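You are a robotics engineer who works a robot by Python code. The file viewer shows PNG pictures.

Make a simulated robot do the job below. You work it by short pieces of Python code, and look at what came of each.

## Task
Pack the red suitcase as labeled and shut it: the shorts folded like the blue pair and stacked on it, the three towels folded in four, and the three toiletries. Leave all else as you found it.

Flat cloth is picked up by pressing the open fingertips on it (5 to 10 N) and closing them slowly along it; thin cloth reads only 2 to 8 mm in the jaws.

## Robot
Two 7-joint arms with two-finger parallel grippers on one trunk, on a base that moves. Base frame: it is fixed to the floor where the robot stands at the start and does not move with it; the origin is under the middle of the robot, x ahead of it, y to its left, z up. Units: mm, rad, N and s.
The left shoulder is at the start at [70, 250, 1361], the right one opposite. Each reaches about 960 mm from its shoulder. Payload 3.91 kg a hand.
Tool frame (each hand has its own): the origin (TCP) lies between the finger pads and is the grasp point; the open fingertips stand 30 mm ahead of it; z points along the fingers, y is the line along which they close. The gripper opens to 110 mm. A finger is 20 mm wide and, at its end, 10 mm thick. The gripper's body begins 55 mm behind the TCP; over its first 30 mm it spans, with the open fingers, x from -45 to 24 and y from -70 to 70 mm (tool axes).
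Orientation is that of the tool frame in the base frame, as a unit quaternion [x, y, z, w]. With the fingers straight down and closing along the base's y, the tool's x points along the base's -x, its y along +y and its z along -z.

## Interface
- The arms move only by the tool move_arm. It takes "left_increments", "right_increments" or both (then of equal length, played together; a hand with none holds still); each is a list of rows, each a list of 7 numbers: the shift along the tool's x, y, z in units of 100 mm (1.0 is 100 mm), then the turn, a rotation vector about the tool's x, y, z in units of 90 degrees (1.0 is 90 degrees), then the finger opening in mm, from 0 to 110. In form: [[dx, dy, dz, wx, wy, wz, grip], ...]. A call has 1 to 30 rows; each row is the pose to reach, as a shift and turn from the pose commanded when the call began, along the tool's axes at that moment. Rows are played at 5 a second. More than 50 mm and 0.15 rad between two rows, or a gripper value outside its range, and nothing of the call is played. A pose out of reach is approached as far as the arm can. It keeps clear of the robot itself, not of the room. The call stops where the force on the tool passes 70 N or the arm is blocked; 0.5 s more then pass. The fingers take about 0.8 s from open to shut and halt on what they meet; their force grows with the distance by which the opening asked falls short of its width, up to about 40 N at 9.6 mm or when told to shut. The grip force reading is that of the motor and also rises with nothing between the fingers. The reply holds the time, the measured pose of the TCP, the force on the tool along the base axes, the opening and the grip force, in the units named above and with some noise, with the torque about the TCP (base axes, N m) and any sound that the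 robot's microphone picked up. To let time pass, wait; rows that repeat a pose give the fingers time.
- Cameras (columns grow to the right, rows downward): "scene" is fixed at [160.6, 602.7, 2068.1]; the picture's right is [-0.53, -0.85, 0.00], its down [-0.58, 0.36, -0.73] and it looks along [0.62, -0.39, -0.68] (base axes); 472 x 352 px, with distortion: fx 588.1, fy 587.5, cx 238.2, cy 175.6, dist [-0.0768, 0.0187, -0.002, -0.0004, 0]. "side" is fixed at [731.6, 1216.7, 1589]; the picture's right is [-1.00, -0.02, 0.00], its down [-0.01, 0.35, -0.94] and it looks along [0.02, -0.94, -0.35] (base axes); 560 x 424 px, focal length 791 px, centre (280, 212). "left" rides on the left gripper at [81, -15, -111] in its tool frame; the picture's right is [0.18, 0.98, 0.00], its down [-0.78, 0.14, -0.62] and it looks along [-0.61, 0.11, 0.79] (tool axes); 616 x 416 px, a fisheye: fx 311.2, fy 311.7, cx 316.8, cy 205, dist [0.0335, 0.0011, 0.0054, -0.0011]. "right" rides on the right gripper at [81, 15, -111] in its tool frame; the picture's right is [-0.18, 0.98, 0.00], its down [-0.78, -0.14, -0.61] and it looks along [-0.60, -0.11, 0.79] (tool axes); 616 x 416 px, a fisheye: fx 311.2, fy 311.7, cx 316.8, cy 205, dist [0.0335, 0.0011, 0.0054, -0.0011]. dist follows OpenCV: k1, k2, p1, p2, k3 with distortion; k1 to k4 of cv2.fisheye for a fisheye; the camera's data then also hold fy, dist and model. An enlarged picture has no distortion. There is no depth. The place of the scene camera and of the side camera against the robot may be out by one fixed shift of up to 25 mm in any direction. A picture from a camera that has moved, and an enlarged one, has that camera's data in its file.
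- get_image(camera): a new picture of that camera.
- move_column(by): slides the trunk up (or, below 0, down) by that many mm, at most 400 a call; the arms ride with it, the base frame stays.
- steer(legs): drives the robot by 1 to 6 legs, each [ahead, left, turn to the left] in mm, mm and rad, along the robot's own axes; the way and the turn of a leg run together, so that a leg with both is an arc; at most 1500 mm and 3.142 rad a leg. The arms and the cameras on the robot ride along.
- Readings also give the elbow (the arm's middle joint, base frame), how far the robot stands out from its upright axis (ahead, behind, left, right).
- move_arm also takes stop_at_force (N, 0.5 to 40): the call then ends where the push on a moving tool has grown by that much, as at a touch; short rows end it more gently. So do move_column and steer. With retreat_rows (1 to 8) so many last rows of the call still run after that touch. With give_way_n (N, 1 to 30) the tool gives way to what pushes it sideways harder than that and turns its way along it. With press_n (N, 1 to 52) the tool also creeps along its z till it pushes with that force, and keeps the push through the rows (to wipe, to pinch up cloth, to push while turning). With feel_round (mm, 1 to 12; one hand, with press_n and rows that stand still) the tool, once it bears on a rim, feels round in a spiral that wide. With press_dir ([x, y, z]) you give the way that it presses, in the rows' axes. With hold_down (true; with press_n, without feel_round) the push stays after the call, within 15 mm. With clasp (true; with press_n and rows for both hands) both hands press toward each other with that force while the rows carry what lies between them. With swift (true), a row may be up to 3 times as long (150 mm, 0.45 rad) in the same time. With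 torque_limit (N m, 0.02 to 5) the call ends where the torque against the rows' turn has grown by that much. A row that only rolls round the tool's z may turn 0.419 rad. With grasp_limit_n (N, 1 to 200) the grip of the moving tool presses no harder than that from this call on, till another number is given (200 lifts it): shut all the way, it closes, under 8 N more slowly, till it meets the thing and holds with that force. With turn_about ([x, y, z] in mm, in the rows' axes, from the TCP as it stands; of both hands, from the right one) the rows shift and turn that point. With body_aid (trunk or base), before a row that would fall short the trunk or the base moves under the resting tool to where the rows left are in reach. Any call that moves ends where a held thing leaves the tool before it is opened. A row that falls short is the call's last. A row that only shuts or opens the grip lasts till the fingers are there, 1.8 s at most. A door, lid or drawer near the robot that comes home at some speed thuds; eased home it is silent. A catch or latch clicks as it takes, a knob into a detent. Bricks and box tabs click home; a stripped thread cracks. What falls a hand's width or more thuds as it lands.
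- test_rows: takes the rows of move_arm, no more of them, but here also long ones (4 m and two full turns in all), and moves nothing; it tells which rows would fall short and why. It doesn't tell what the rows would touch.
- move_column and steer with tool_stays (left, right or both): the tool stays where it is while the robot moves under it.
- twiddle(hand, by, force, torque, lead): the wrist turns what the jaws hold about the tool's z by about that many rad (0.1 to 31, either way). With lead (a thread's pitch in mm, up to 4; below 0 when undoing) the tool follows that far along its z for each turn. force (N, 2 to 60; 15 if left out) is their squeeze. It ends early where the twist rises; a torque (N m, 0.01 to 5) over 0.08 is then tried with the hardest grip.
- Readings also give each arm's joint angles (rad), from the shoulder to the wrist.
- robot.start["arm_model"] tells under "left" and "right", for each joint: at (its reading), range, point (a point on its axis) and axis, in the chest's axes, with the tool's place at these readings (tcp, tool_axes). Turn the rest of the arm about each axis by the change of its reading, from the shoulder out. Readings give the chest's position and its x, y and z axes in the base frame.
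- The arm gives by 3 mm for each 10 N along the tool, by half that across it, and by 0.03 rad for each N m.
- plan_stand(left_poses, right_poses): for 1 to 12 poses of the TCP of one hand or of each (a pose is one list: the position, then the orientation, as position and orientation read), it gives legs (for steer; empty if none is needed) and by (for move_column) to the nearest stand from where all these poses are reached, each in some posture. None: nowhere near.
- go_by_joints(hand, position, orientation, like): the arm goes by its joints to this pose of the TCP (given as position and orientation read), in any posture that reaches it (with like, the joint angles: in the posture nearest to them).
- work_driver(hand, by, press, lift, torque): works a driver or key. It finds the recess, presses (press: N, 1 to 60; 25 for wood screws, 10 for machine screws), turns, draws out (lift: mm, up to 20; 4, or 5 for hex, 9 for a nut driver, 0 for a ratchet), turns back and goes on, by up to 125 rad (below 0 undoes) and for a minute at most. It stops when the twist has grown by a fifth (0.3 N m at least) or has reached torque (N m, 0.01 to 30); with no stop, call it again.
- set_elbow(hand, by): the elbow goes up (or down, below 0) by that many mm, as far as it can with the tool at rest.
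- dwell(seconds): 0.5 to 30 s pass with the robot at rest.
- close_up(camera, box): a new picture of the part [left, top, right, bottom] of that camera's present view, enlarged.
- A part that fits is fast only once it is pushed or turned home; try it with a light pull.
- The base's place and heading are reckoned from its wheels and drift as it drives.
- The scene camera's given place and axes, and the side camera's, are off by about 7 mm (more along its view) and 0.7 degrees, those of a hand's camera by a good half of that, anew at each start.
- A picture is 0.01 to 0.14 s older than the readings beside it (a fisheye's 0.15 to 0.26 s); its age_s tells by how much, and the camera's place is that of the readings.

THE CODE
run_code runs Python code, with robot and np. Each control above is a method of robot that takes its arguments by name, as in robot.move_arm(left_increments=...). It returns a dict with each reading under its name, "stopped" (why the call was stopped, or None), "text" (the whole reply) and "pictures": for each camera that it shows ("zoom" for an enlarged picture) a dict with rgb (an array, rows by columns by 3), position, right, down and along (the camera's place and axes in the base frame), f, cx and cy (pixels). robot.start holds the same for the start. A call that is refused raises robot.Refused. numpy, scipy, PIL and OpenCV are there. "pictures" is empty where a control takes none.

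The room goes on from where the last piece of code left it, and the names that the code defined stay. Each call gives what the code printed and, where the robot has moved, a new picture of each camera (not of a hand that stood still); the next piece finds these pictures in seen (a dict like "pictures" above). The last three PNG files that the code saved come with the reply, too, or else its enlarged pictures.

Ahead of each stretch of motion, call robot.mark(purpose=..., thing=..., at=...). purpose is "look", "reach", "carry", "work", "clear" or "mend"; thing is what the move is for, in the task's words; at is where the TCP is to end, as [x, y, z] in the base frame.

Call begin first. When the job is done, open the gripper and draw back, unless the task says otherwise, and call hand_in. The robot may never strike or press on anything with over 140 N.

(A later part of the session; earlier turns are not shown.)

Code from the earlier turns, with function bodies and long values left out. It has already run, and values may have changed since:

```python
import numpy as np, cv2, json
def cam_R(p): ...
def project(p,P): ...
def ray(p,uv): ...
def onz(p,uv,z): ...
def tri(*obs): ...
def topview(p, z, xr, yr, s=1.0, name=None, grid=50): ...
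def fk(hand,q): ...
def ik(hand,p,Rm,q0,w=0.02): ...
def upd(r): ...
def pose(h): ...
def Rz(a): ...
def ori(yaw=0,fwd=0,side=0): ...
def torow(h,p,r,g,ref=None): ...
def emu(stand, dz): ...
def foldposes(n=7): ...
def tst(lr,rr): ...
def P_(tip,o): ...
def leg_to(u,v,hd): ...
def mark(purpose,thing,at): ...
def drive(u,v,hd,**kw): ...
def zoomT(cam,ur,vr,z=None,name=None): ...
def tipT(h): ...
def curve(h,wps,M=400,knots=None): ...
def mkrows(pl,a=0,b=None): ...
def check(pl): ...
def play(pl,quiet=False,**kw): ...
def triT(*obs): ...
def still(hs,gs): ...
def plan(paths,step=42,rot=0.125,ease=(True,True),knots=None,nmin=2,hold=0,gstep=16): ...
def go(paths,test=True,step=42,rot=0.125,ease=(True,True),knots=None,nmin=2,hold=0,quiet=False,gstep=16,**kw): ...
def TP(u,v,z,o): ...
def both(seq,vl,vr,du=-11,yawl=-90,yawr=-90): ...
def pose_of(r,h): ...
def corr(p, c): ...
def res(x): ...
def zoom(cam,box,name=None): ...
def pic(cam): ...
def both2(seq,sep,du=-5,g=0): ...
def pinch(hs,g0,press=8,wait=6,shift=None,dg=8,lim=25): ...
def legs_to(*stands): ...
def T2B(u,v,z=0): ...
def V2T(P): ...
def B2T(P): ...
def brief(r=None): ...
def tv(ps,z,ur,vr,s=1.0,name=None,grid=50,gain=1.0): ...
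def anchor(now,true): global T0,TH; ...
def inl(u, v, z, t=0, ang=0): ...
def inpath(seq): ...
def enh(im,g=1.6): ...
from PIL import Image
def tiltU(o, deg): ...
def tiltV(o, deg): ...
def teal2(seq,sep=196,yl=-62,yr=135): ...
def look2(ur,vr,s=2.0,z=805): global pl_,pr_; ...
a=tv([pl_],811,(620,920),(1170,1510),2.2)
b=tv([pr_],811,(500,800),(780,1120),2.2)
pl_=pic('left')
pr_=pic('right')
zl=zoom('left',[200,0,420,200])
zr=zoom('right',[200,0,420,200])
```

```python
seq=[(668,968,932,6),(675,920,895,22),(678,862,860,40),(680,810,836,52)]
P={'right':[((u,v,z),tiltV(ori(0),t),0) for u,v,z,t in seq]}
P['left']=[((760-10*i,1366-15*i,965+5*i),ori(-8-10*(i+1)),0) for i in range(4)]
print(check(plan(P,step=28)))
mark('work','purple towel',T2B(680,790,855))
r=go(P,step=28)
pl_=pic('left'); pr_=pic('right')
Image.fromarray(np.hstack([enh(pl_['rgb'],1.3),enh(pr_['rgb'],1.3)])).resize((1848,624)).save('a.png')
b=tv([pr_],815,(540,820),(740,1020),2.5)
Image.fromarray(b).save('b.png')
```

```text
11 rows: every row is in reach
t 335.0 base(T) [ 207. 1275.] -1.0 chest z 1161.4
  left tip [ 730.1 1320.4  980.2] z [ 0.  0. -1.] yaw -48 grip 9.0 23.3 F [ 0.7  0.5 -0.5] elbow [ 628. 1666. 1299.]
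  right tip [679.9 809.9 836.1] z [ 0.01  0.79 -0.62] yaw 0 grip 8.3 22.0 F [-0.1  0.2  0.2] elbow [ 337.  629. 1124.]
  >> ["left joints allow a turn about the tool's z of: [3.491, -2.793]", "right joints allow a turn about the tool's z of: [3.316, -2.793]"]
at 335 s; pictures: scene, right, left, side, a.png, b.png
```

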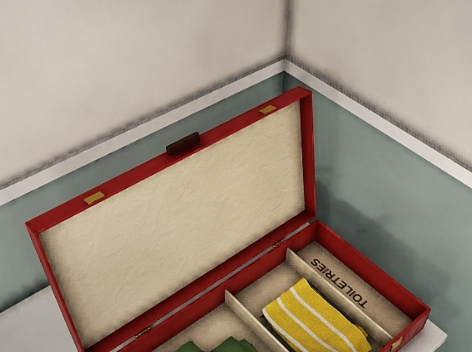

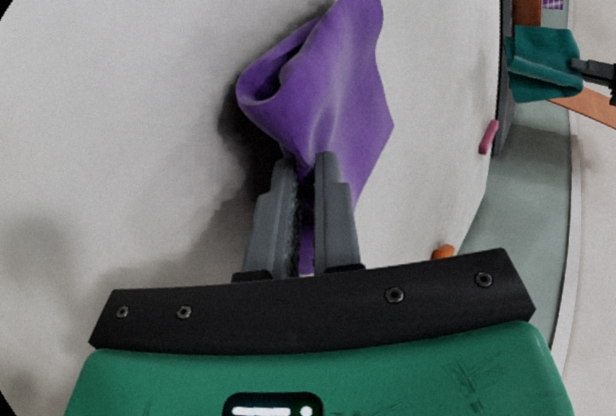

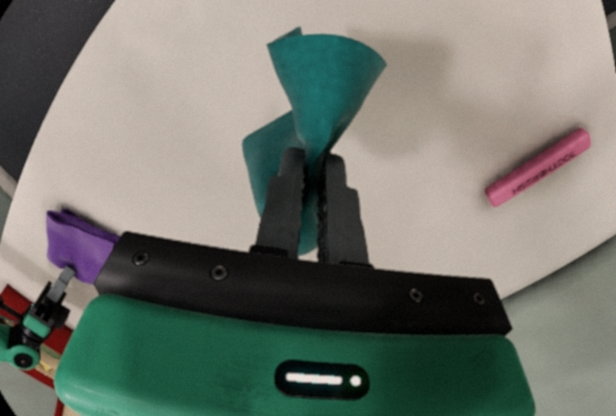

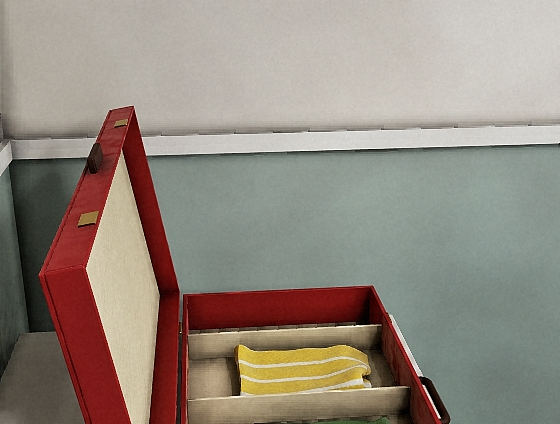

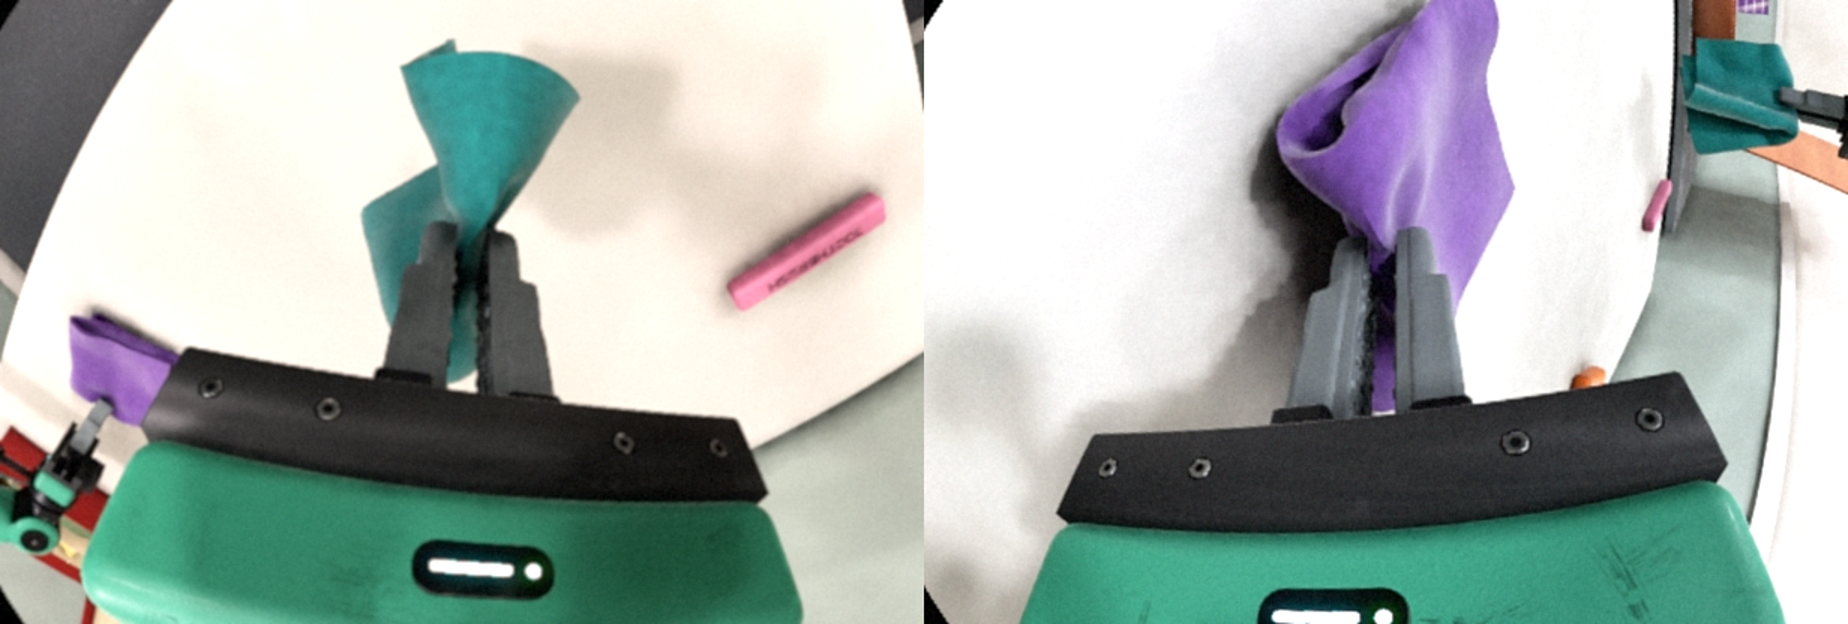

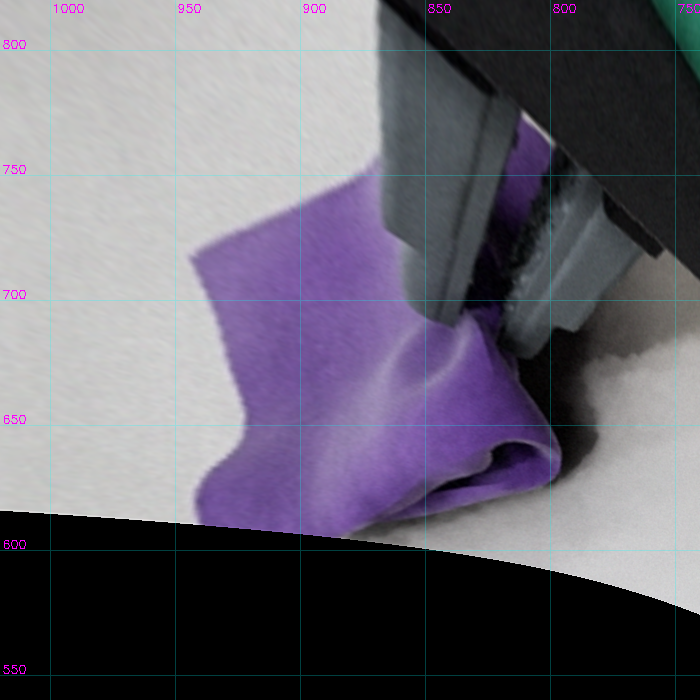

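```python
z1=zoom('left',[35,190,145,300]); z2=zoom('right',[495,10,605,120]); z3=zoom('right',[215,0,415,200])
Image.fromarray(np.hstack([cv2.resize(enh(z['rgb'],1.3),(616,616)) for z in (z1,z2,z3)])).save('a.png')
a=tv([z1],818,(560,800),(760,1000),2.5,gain=1.3); b=tv([z3],818,(560,800),(760,1000),2.5,gain=1.3)
Image.fromarray(np.hstack([a,b])).save('b.png')
```

```text
at 335 s; pictures: a.png, b.png
```

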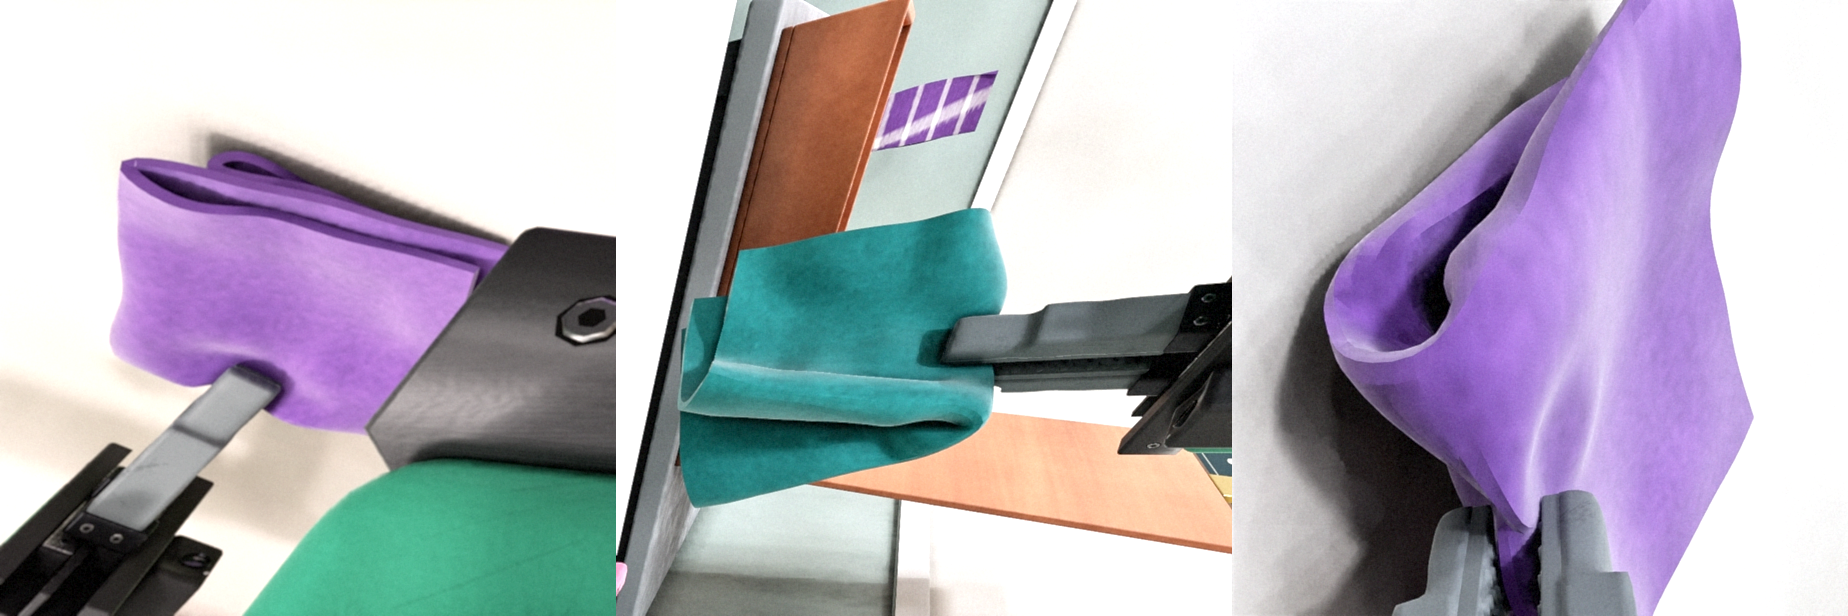

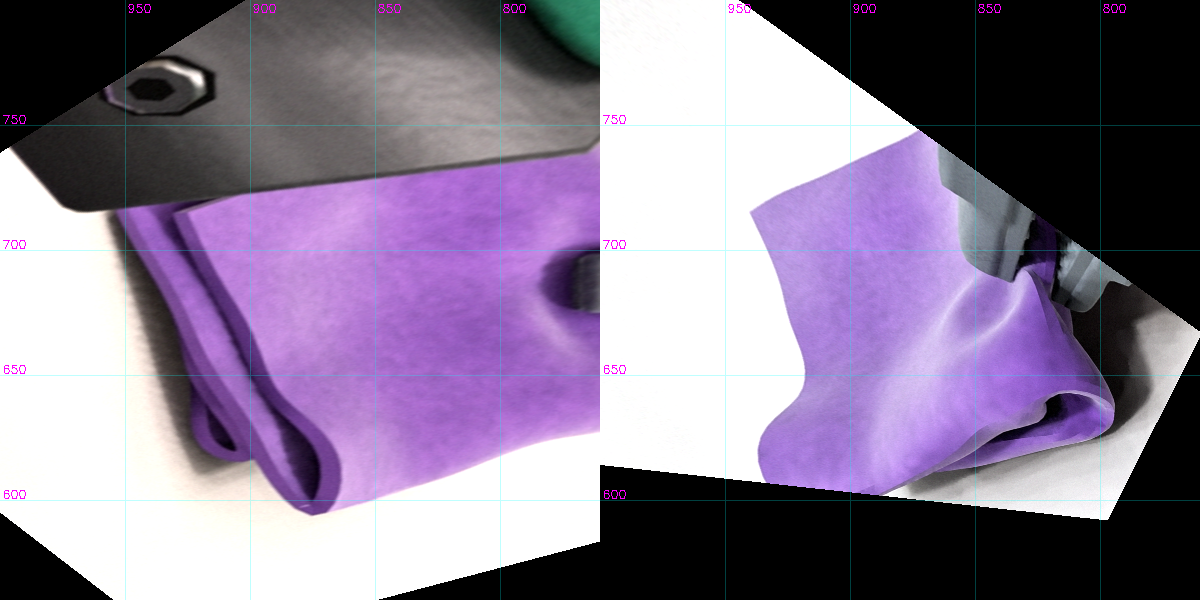

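```python
def emuT(stand,dz=0):
    f=emu(stand,dz)
    def g(w):
        t,o,gr=w; p,r=f(T2B(*t),o); return (tuple(B2T(p)),r,gr)
    return g
def emucheck(paths,stand,dz=0):
    g=emuT(stand,dz); rows={}
    for h,ws in paths.items():
        rows[h]=[]
        for w in ws:
            t,o,gr=g(w); rows[h].append(torow(h,T2B(*t)-o.apply([0,0,30]),o,gr))
    return tst(rows.get('left'),rows.get('right'))
def layR(u): return [((u,v,z),tiltV(ori(0),t),0) for v,z,t in [(75,1030,0),(45,975,6),(-10,935,22),(-70,900,38),(-122,878,47)]]
def layL(u): return [((u,v,z),tiltV(ori(0),-t),0) for v,z,t in [(-200,1030,0),(-178,975,6),(-125,935,22),(-68,900,38),(-18,878,47)]]
for st in [(215,260,-42),(215,230,-42),(205,220,-35),(215,260,-50)]:
    Lw=((760,330,1040),ori(0),0); Rw=((480,-120,1000),ori(0),40)
    P={'right':layR(665)+[Rw]+[Rw]*5,'left':[Lw]*6+layL(800)}
    print(st,emucheck(P,st))
g=emuT((215,260,-42)); print([np.round(g(w)[0]) for w in (layR(665)[0],Lw)])
```

```text
(215, 260, -42) every row is in reach
(215, 230, -42) every row is in reach
(205, 220, -35) every row is in reach
(215, 260, -50) every row is in reach
[array([ 667., 1431., 1030.]), array([ 572., 1686., 1040.])]
at 335 s; pictures: scene, side
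```

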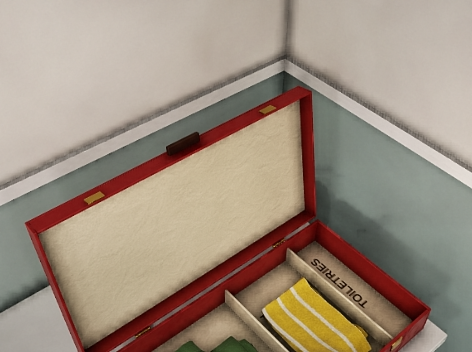

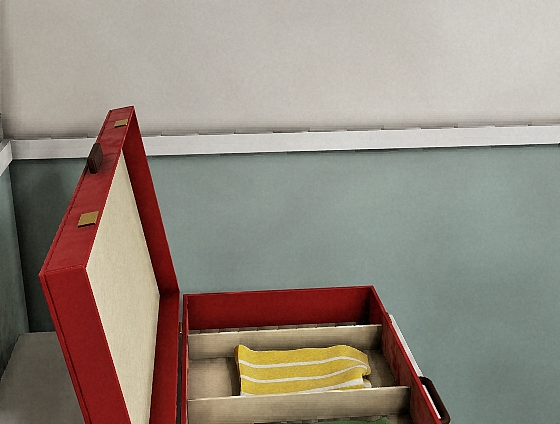

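```python
mark('carry','purple and teal towels',T2B(660,90,1060))
P={'right':[((680,845,915),tiltV(ori(3),32),0),((678,930,995),tiltV(ori(18),10),0),((675,1058,1030),ori(41),0)],
   'left':[((700,1318,1005),ori(-18),0),((668,1315,1025),ori(12),0),((640,1312,1040),ori(41),0)]}
r=go(P,knots=[0,0.33,0.67,1])
r=upd(robot.steer(legs=legs_to((200,910,-1)),tool_stays='both')); brief(r)
```

```text
t 338.8 base(T) [ 207. 1275.] -1.0 chest z 1160.4
  left tip [ 639.5 1312.4 1039.8] z [-0.01 -0.   -1.  ] yaw 41 grip 8.6 23.3 F [ 0.2  0.4 -0.5] elbow [ 574. 1652. 1401.]
  right tip [ 674.7 1057.6 1030.7] z [-0.01  0.   -1.  ] yaw 41 grip 7.7 23.2 F [-0.4 -0.4  0. ] elbow [ 534.  721. 1183.]
  >> ["left joints allow a turn about the tool's z of: [5.236, -1.396]", "right joints allow a turn about the tool's z of: [2.443, -3.491]"]
t 346.8 base(T) [201. 910.] -0.9 chest z 1161.6
  left tip [ 641.5 1315.4 1039. ] z [-0. -0. -1.] yaw 41 grip 8.6 23.0 F [ 0.   0.4 -0.4] elbow [ 349. 1543. 1232.]
  right tip [ 677.6 1060.8 1030.1] z [-0.01  0.   -1.  ] yaw 41 grip 7.7 23.1 F [-0.5 -0.2  0.1] elbow [ 664.  689. 1209.]
at 347 s; pictures: scene, right, left, side
```

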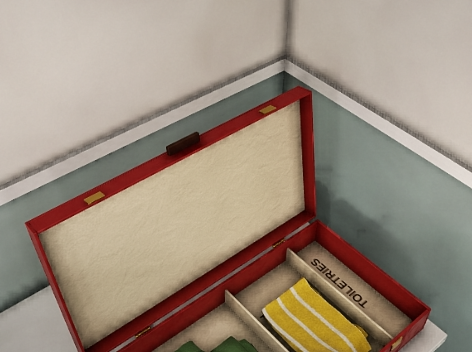

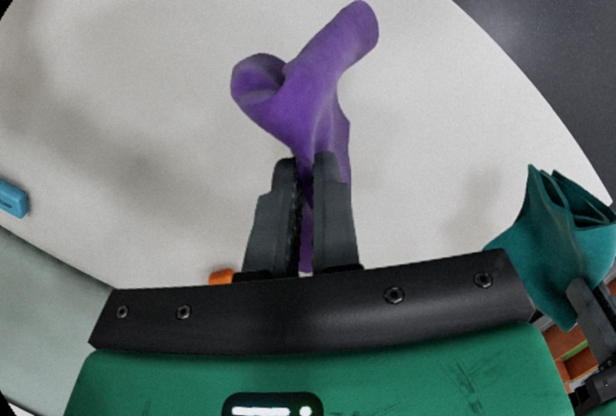

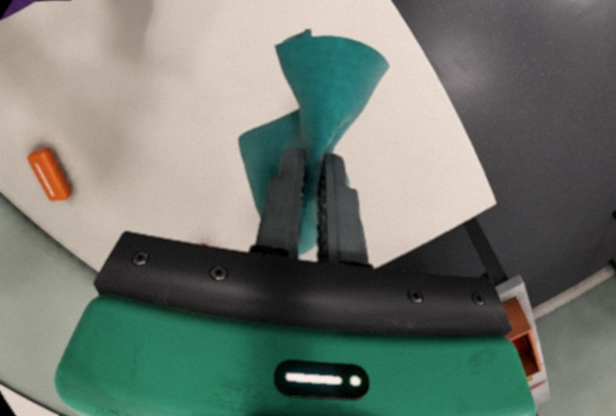

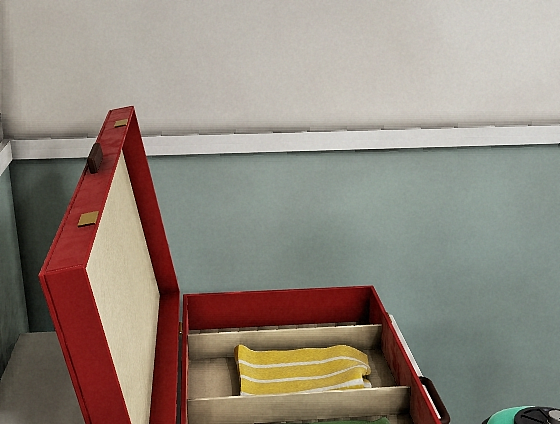

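```python
r=upd(robot.steer(legs=legs_to((170,560,-10),(205,260,-42)))); brief(r)
pl_=pic('left'); pr_=pic('right')
Image.fromarray(np.hstack([enh(pl_['rgb'],1.3),enh(pr_['rgb'],1.3)])).resize((1848,624)).save('a.png')
a=tv([pl_],887,(480,1000),(-340,460),1.15); b=tv([pr_],887,(480,1000),(-340,460),1.15)
Image.fromarray(np.hstack([a,b])).save('b.png')
```

```text
t 352.7 base(T) [207. 264.] -42.8 chest z 1161.4
  left tip [ 805.7  274.8 1039.2] z [-0.  0. -1.] yaw 0 grip 8.6 21.9 F [ 0.8 -0.1 -0.4] elbow [ 738.  639. 1232.]
  right tip [ 663.    60.5 1030.2] z [-0.    0.01 -1.  ] yaw 0 grip 7.7 22.1 F [-0.3  0.4 -0.2] elbow [ 405. -208. 1208.]
at 353 s; pictures: scene, right, left, side, a.png, b.png
```

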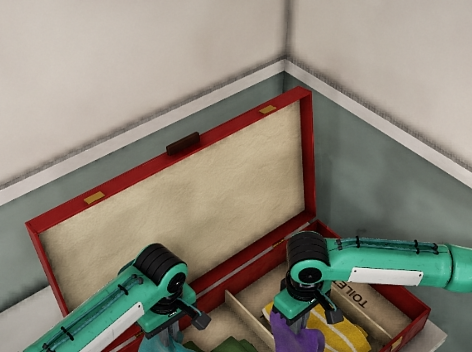

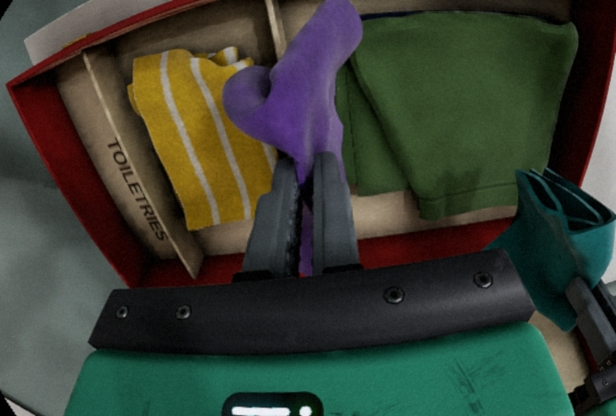

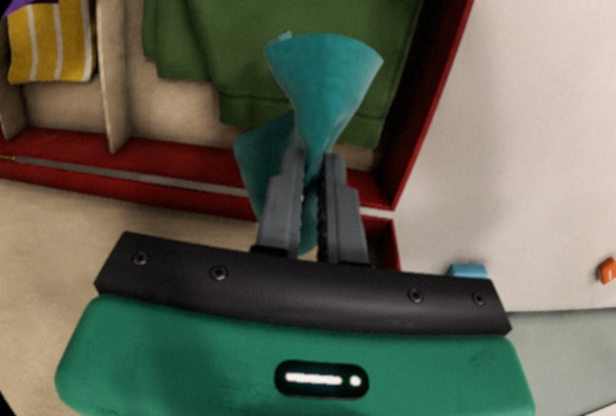

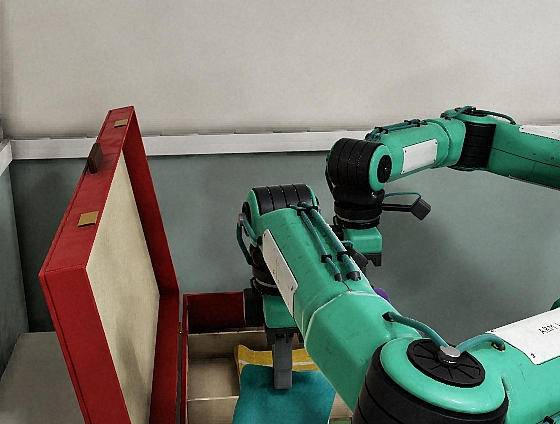

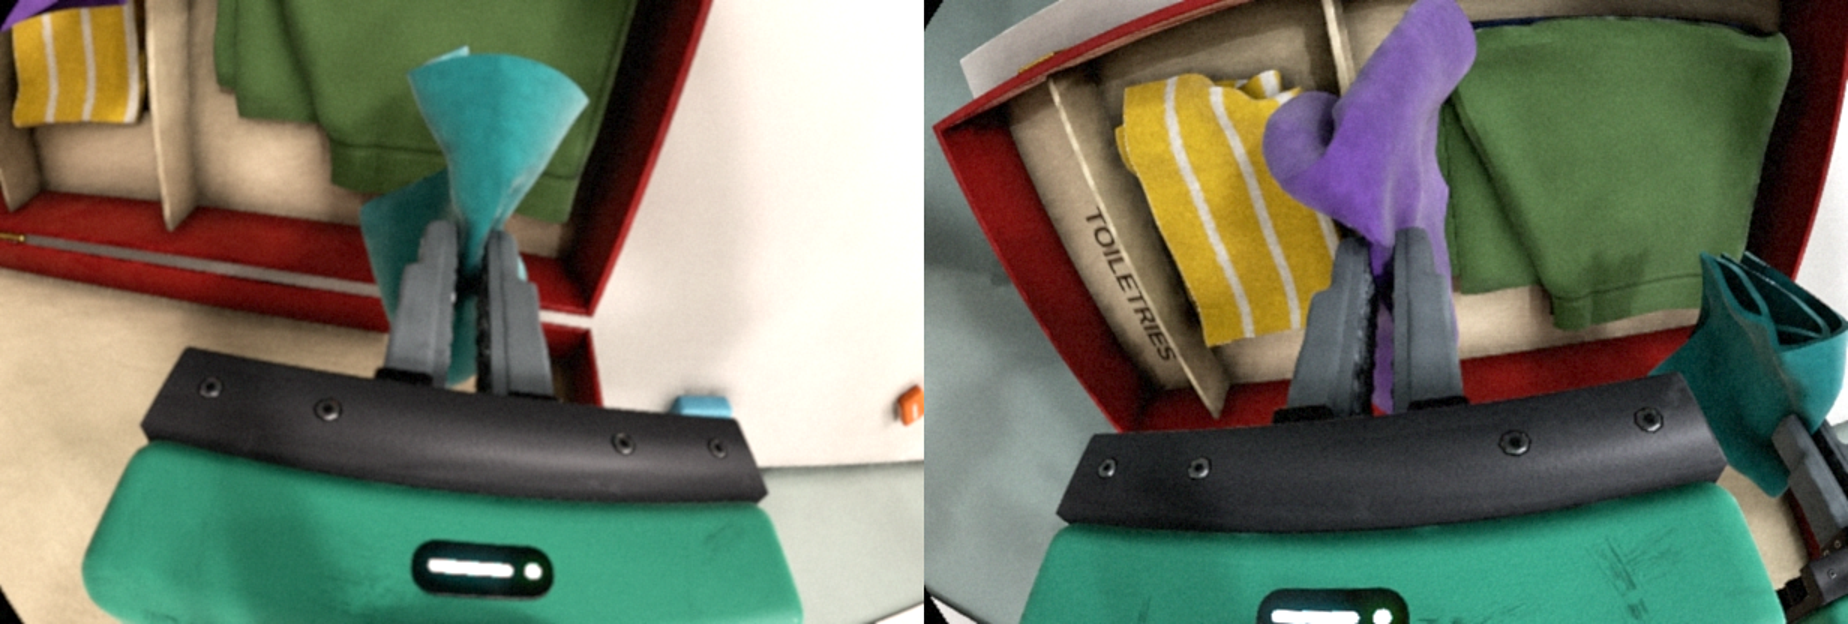

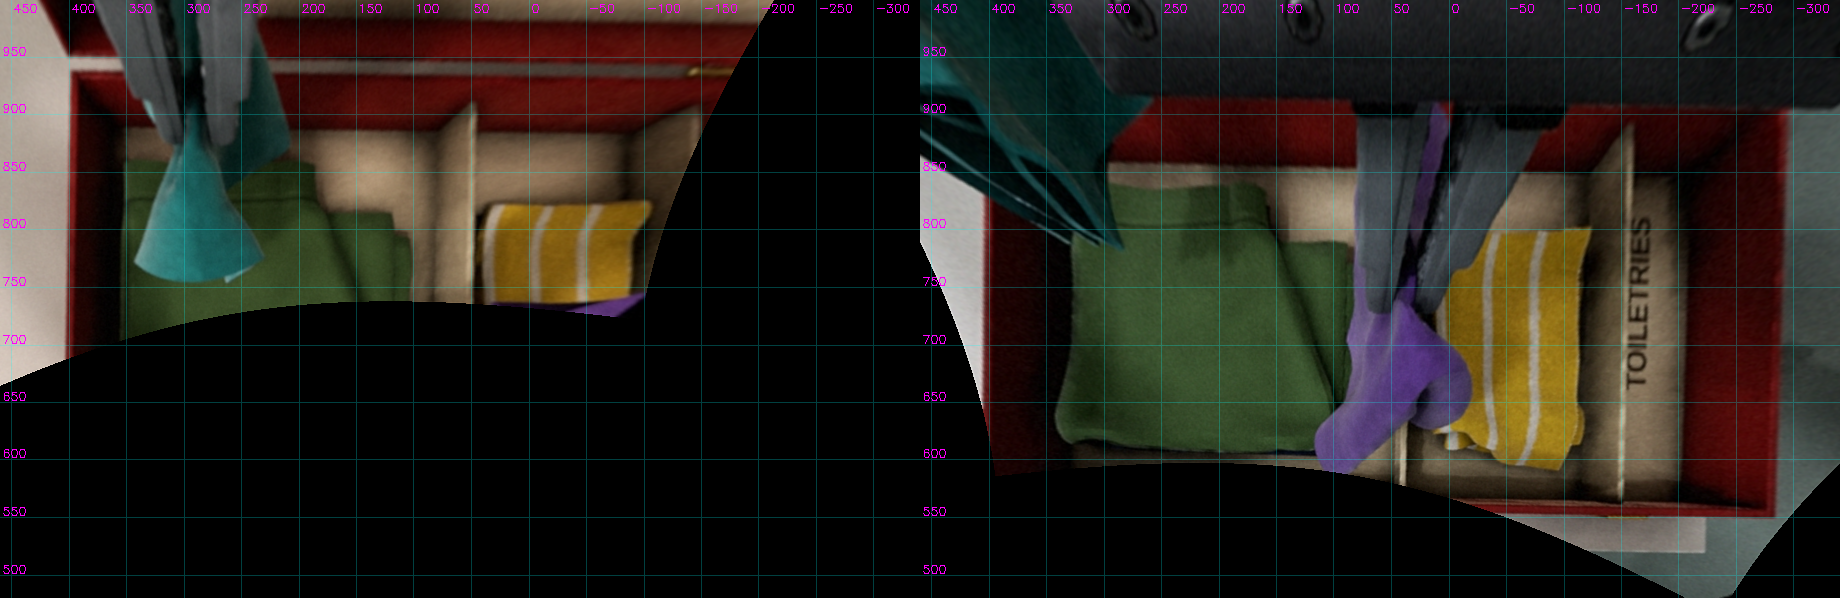

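```python
anchor([(551,-283),(938,398)],[(556,-286),(928,410)])
a=tv([pl_],840,(540,960),(-300,120),2.0,gain=1.5); b=tv([pr_],840,(540,960),(-300,120),2.0,gain=1.5)
Image.fromarray(np.hstack([a,b])).save('b.png'); brief()
# yellow far right corner, divider ends
print(triT((pl_,(9,84)),(pr_,(188,231))), triT((pl_,(8,137)),(pr_,(195,279))))
```

```text
TH 0.0617 T0 [-41.2   3.    0. ] res [array([1.4, 2.6]), array([-1.4, -2.6])]
t 352.7 base(T) [200. 254.] -41.3 chest z 1161.4
  left tip [ 797.5  280.8 1039.2] z [-0.  0. -1.] yaw 1 grip 8.6 21.9 F [ 0.8 -0.  -0.4] elbow [ 720.  643. 1232.]
  right tip [ 660.4   62.9 1030.2] z [-0.    0.01 -1.  ] yaw 1 grip 7.7 22.1 F [-0.3  0.4 -0.2] elbow [ 410. -213. 1208.]
(array([ 841.8, -149.7,  844.8]), [2.0, 2.0]) (array([ 923.6, -168.3,  861.8]), [1.7, 1.7])
at 353 s; pictures: b.png
```

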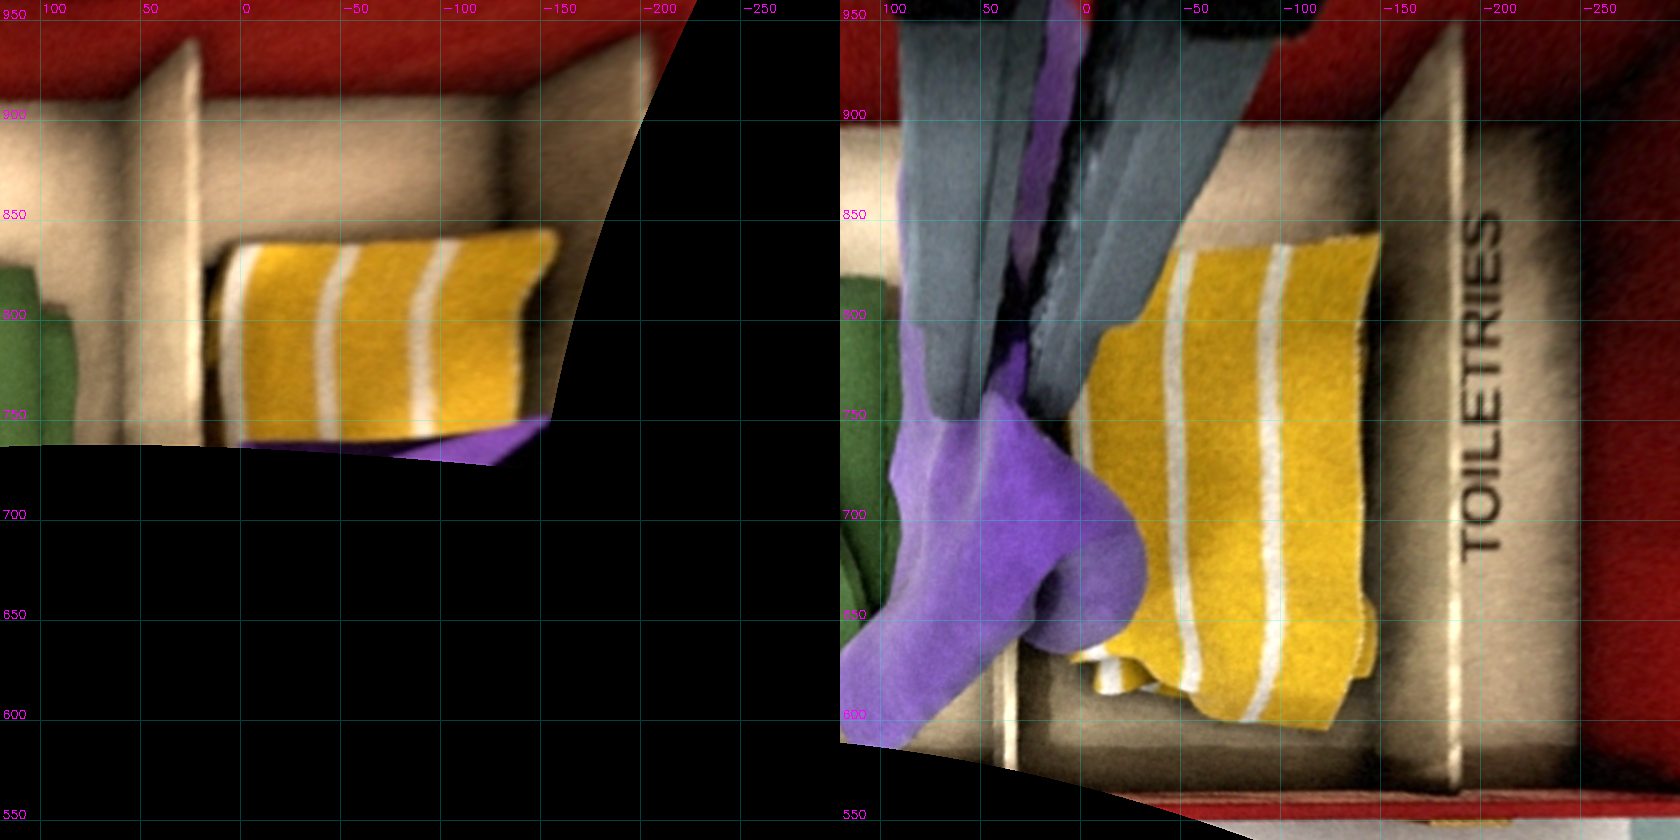

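```python
mark('carry','purple towel',T2B(662,-144,892))
r=go({'right':[((662,v,z),tiltV(ori(0),t),0) for v,z,t in [(45,975,6),(-10,932,22),(-70,897,38),(-122,872,48)]]},step=28)
zs=zoom('side',[180,250,460,424]); zc=zoom('scene',[220,220,440,352])
Image.fromarray(np.vstack([cv2.resize(z['rgb'],(900,int(900*z['rgb'].shape[0]/z['rgb'].shape[1]))) for z in (zs,zc)])).save('a.png')
```

```text
t 356.6 base(T) [200. 255.] -41.3 chest z 1161.0
  left tip [ 797.3  280.2 1039.2] z [-0.  0. -1.] yaw 1 grip 8.6 22.7 F [ 0.4 -0.  -0.5] elbow [ 720.  644. 1231.]
  right tip [ 660.4 -124.7  871.8] z [-0.    0.74 -0.67] yaw 0 grip 7.0 23.1 F [0.  0.5 0. ] elbow [ 286. -298. 1019.]
  >> ["right joints allow a turn about the tool's z of: [3.316, -2.967]"]
at 357 s; pictures: scene, right, side, a.png
```

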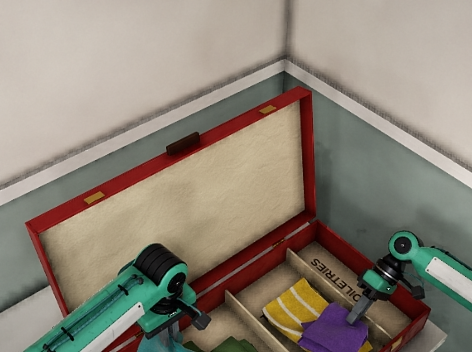

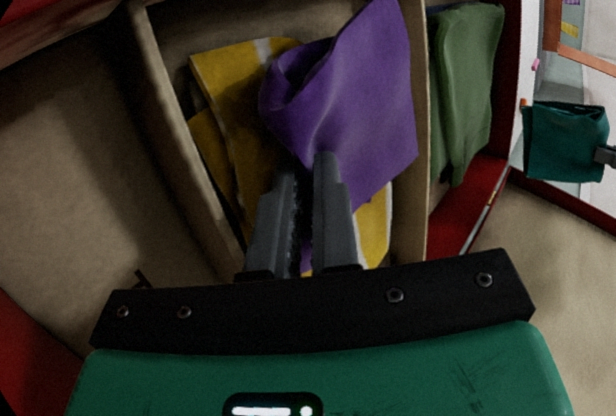

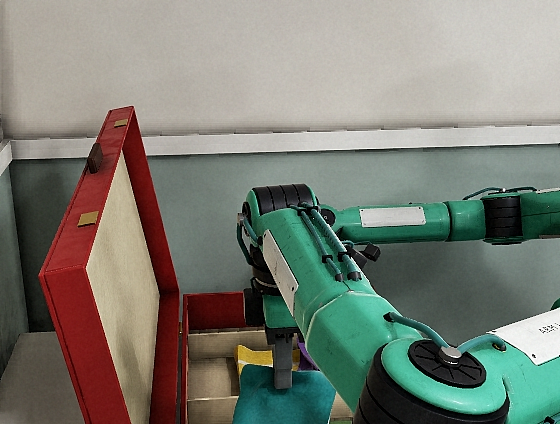

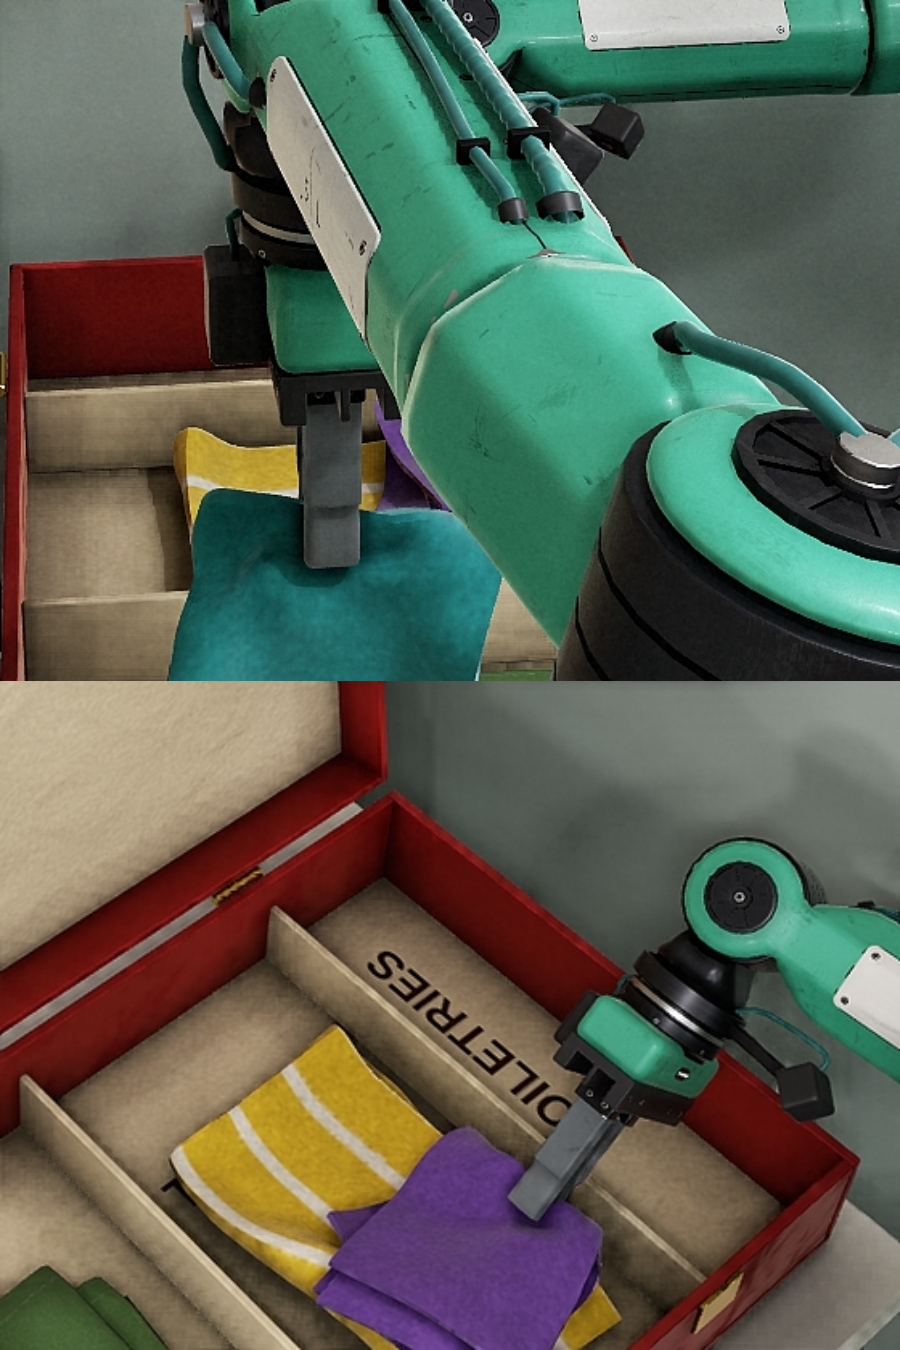

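```python
mark('clear','purple towel',T2B(490,-40,1050))
r=go({'right':[((661,-126,870),None,30),((661,-152,896),tiltV(ori(0),44),34),((640,-150,950),tiltV(ori(0),25),34),((490,-40,1020),ori(0,10),34)]},knots=[0,0.14,0.3,0.52,1],gstep=12)
pr_=pic('right'); zc=zoom('scene',[220,220,440,352])
Image.fromarray(cv2.resize(zc['rgb'],(1100,660))).save('a.png')
Image.fromarray(tv([pr_],850,(540,900),(-220,100),2.5,gain=1.5)).save('b.png')
```

```text
t 359.8 base(T) [200. 255.] -41.3 chest z 1161.4
  left tip [ 797.3  280.4 1039.2] z [-0.  0. -1.] yaw 1 grip 8.6 22.1 F [ 0.4 -0.2 -0.5] elbow [ 720.  643. 1232.]
  right tip [ 489.3  -39.4 1020.2] z [ 0.18 -0.   -0.98] yaw 0 grip 34.2 0.1 F [-0.1  0.1  0.3] elbow [ 250. -347. 1186.]
  >> ["right joints allow a turn about the tool's z of: [1.92, -4.014]"]
at 360 s; pictures: scene, right, side, a.png, b.png
```

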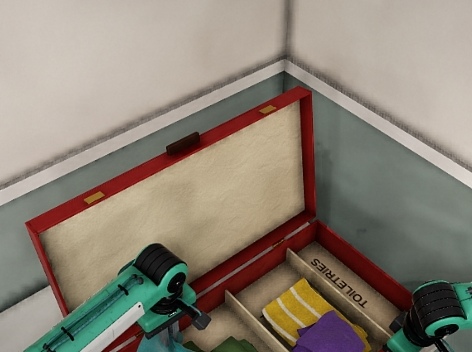

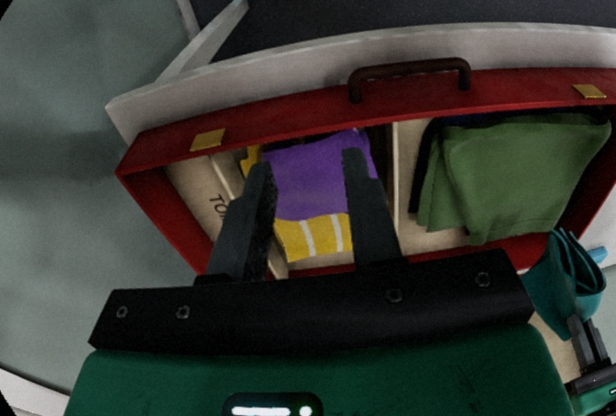

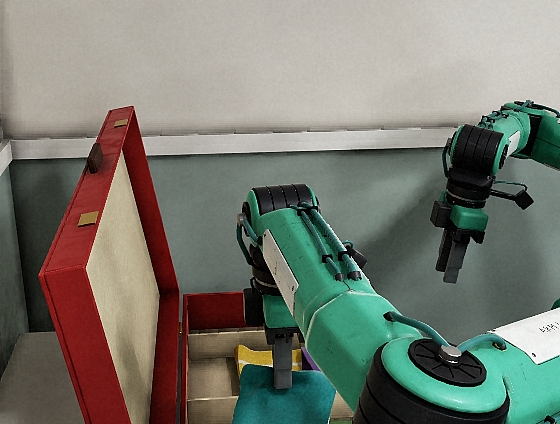

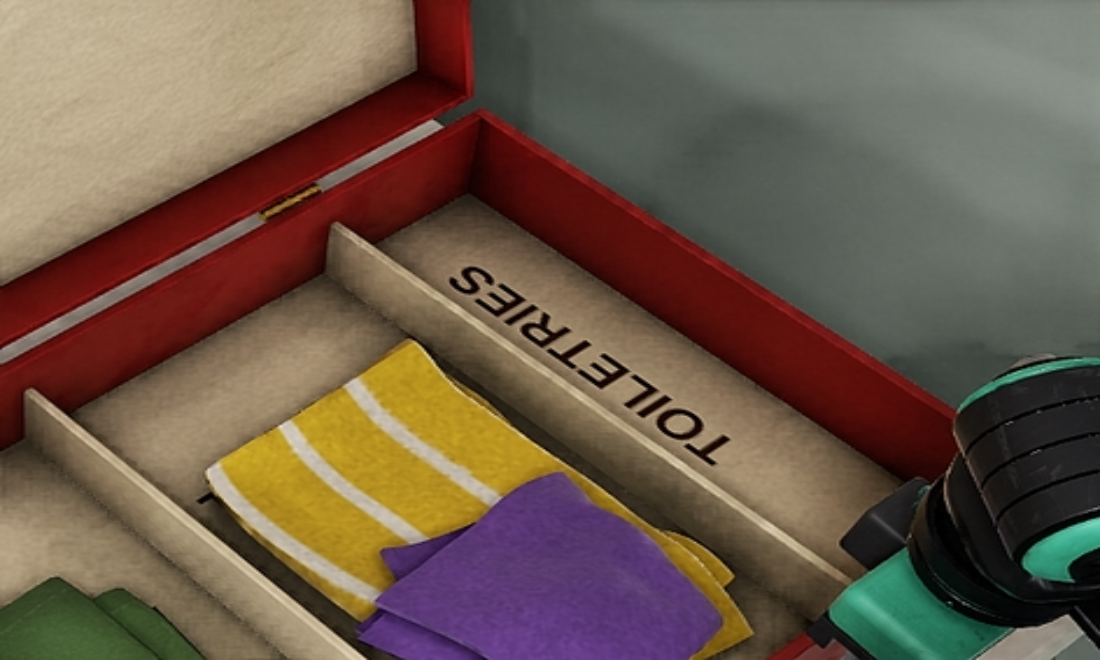

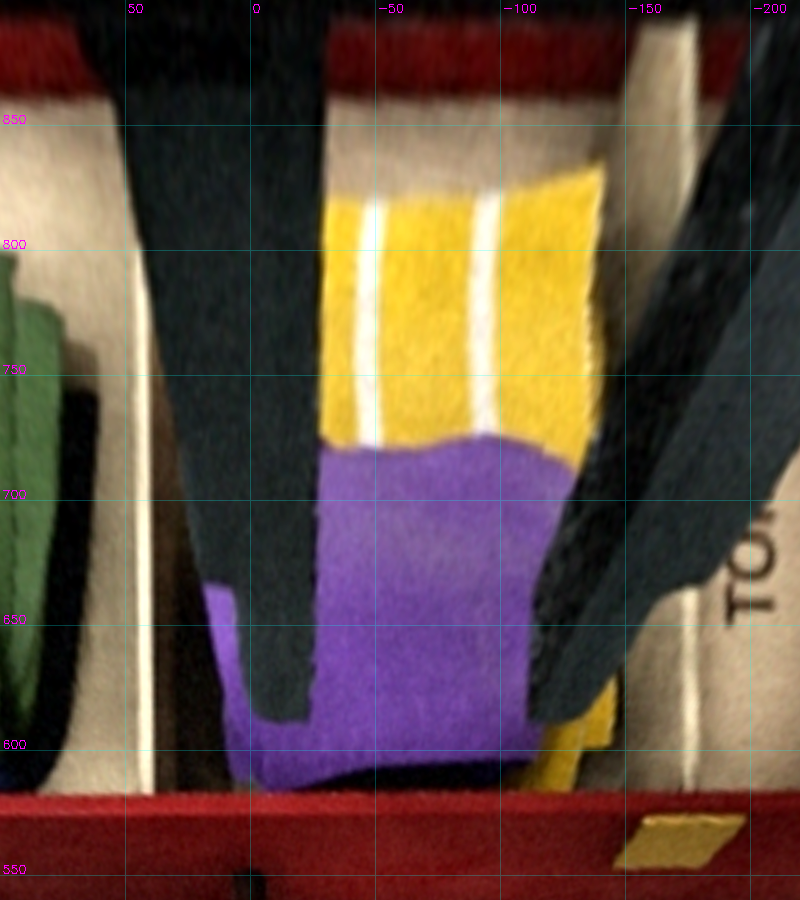

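```python
mark('carry','teal towel',T2B(800,8,892))
P={'left':[((800,-40,1035),ori(0),0),((800,-160,1010),ori(0),0)]+[((800,v,z),tiltV(ori(0),-t),0) for v,z,t in [(-168,968,6),(-125,930,22),(-66,896,38),(-14,872,48)]]}
pl=plan(P,step=32); print(check(pl))
r=go(P,step=32)
zc=zoom('scene',[220,220,440,352])
Image.fromarray(cv2.resize(zc['rgb'],(1100,660))).save('a.png')
pr_=pic('right');pl_=pic('left')
Image.fromarray(np.hstack([enh(pl_['rgb'],1.6),enh(pr_['rgb'],1.6)])).resize((1848,624)).save('b.png')
```

```text
24 rows: every row is in reach
t 366.2 base(T) [200. 255.] -41.3 chest z 1161.6
  left tip [799.7 -16.3 872.3] z [-0.   -0.75 -0.67] yaw 0 grip 8.0 23.2 F [ 0.3 -0.1  0.2] elbow [ 805.  484. 1181.]
  right tip [ 489.5  -39.9 1020. ] z [ 0.17 -0.   -0.98] yaw 0 grip 34.2 0.1 F [-0.2  0.2  0.2] elbow [ 250. -347. 1186.]
  >> ["left joints allow a turn about the tool's z of: [6.109, -1.222]"]
at 366 s; pictures: scene, left, side, a.png, b.png
```

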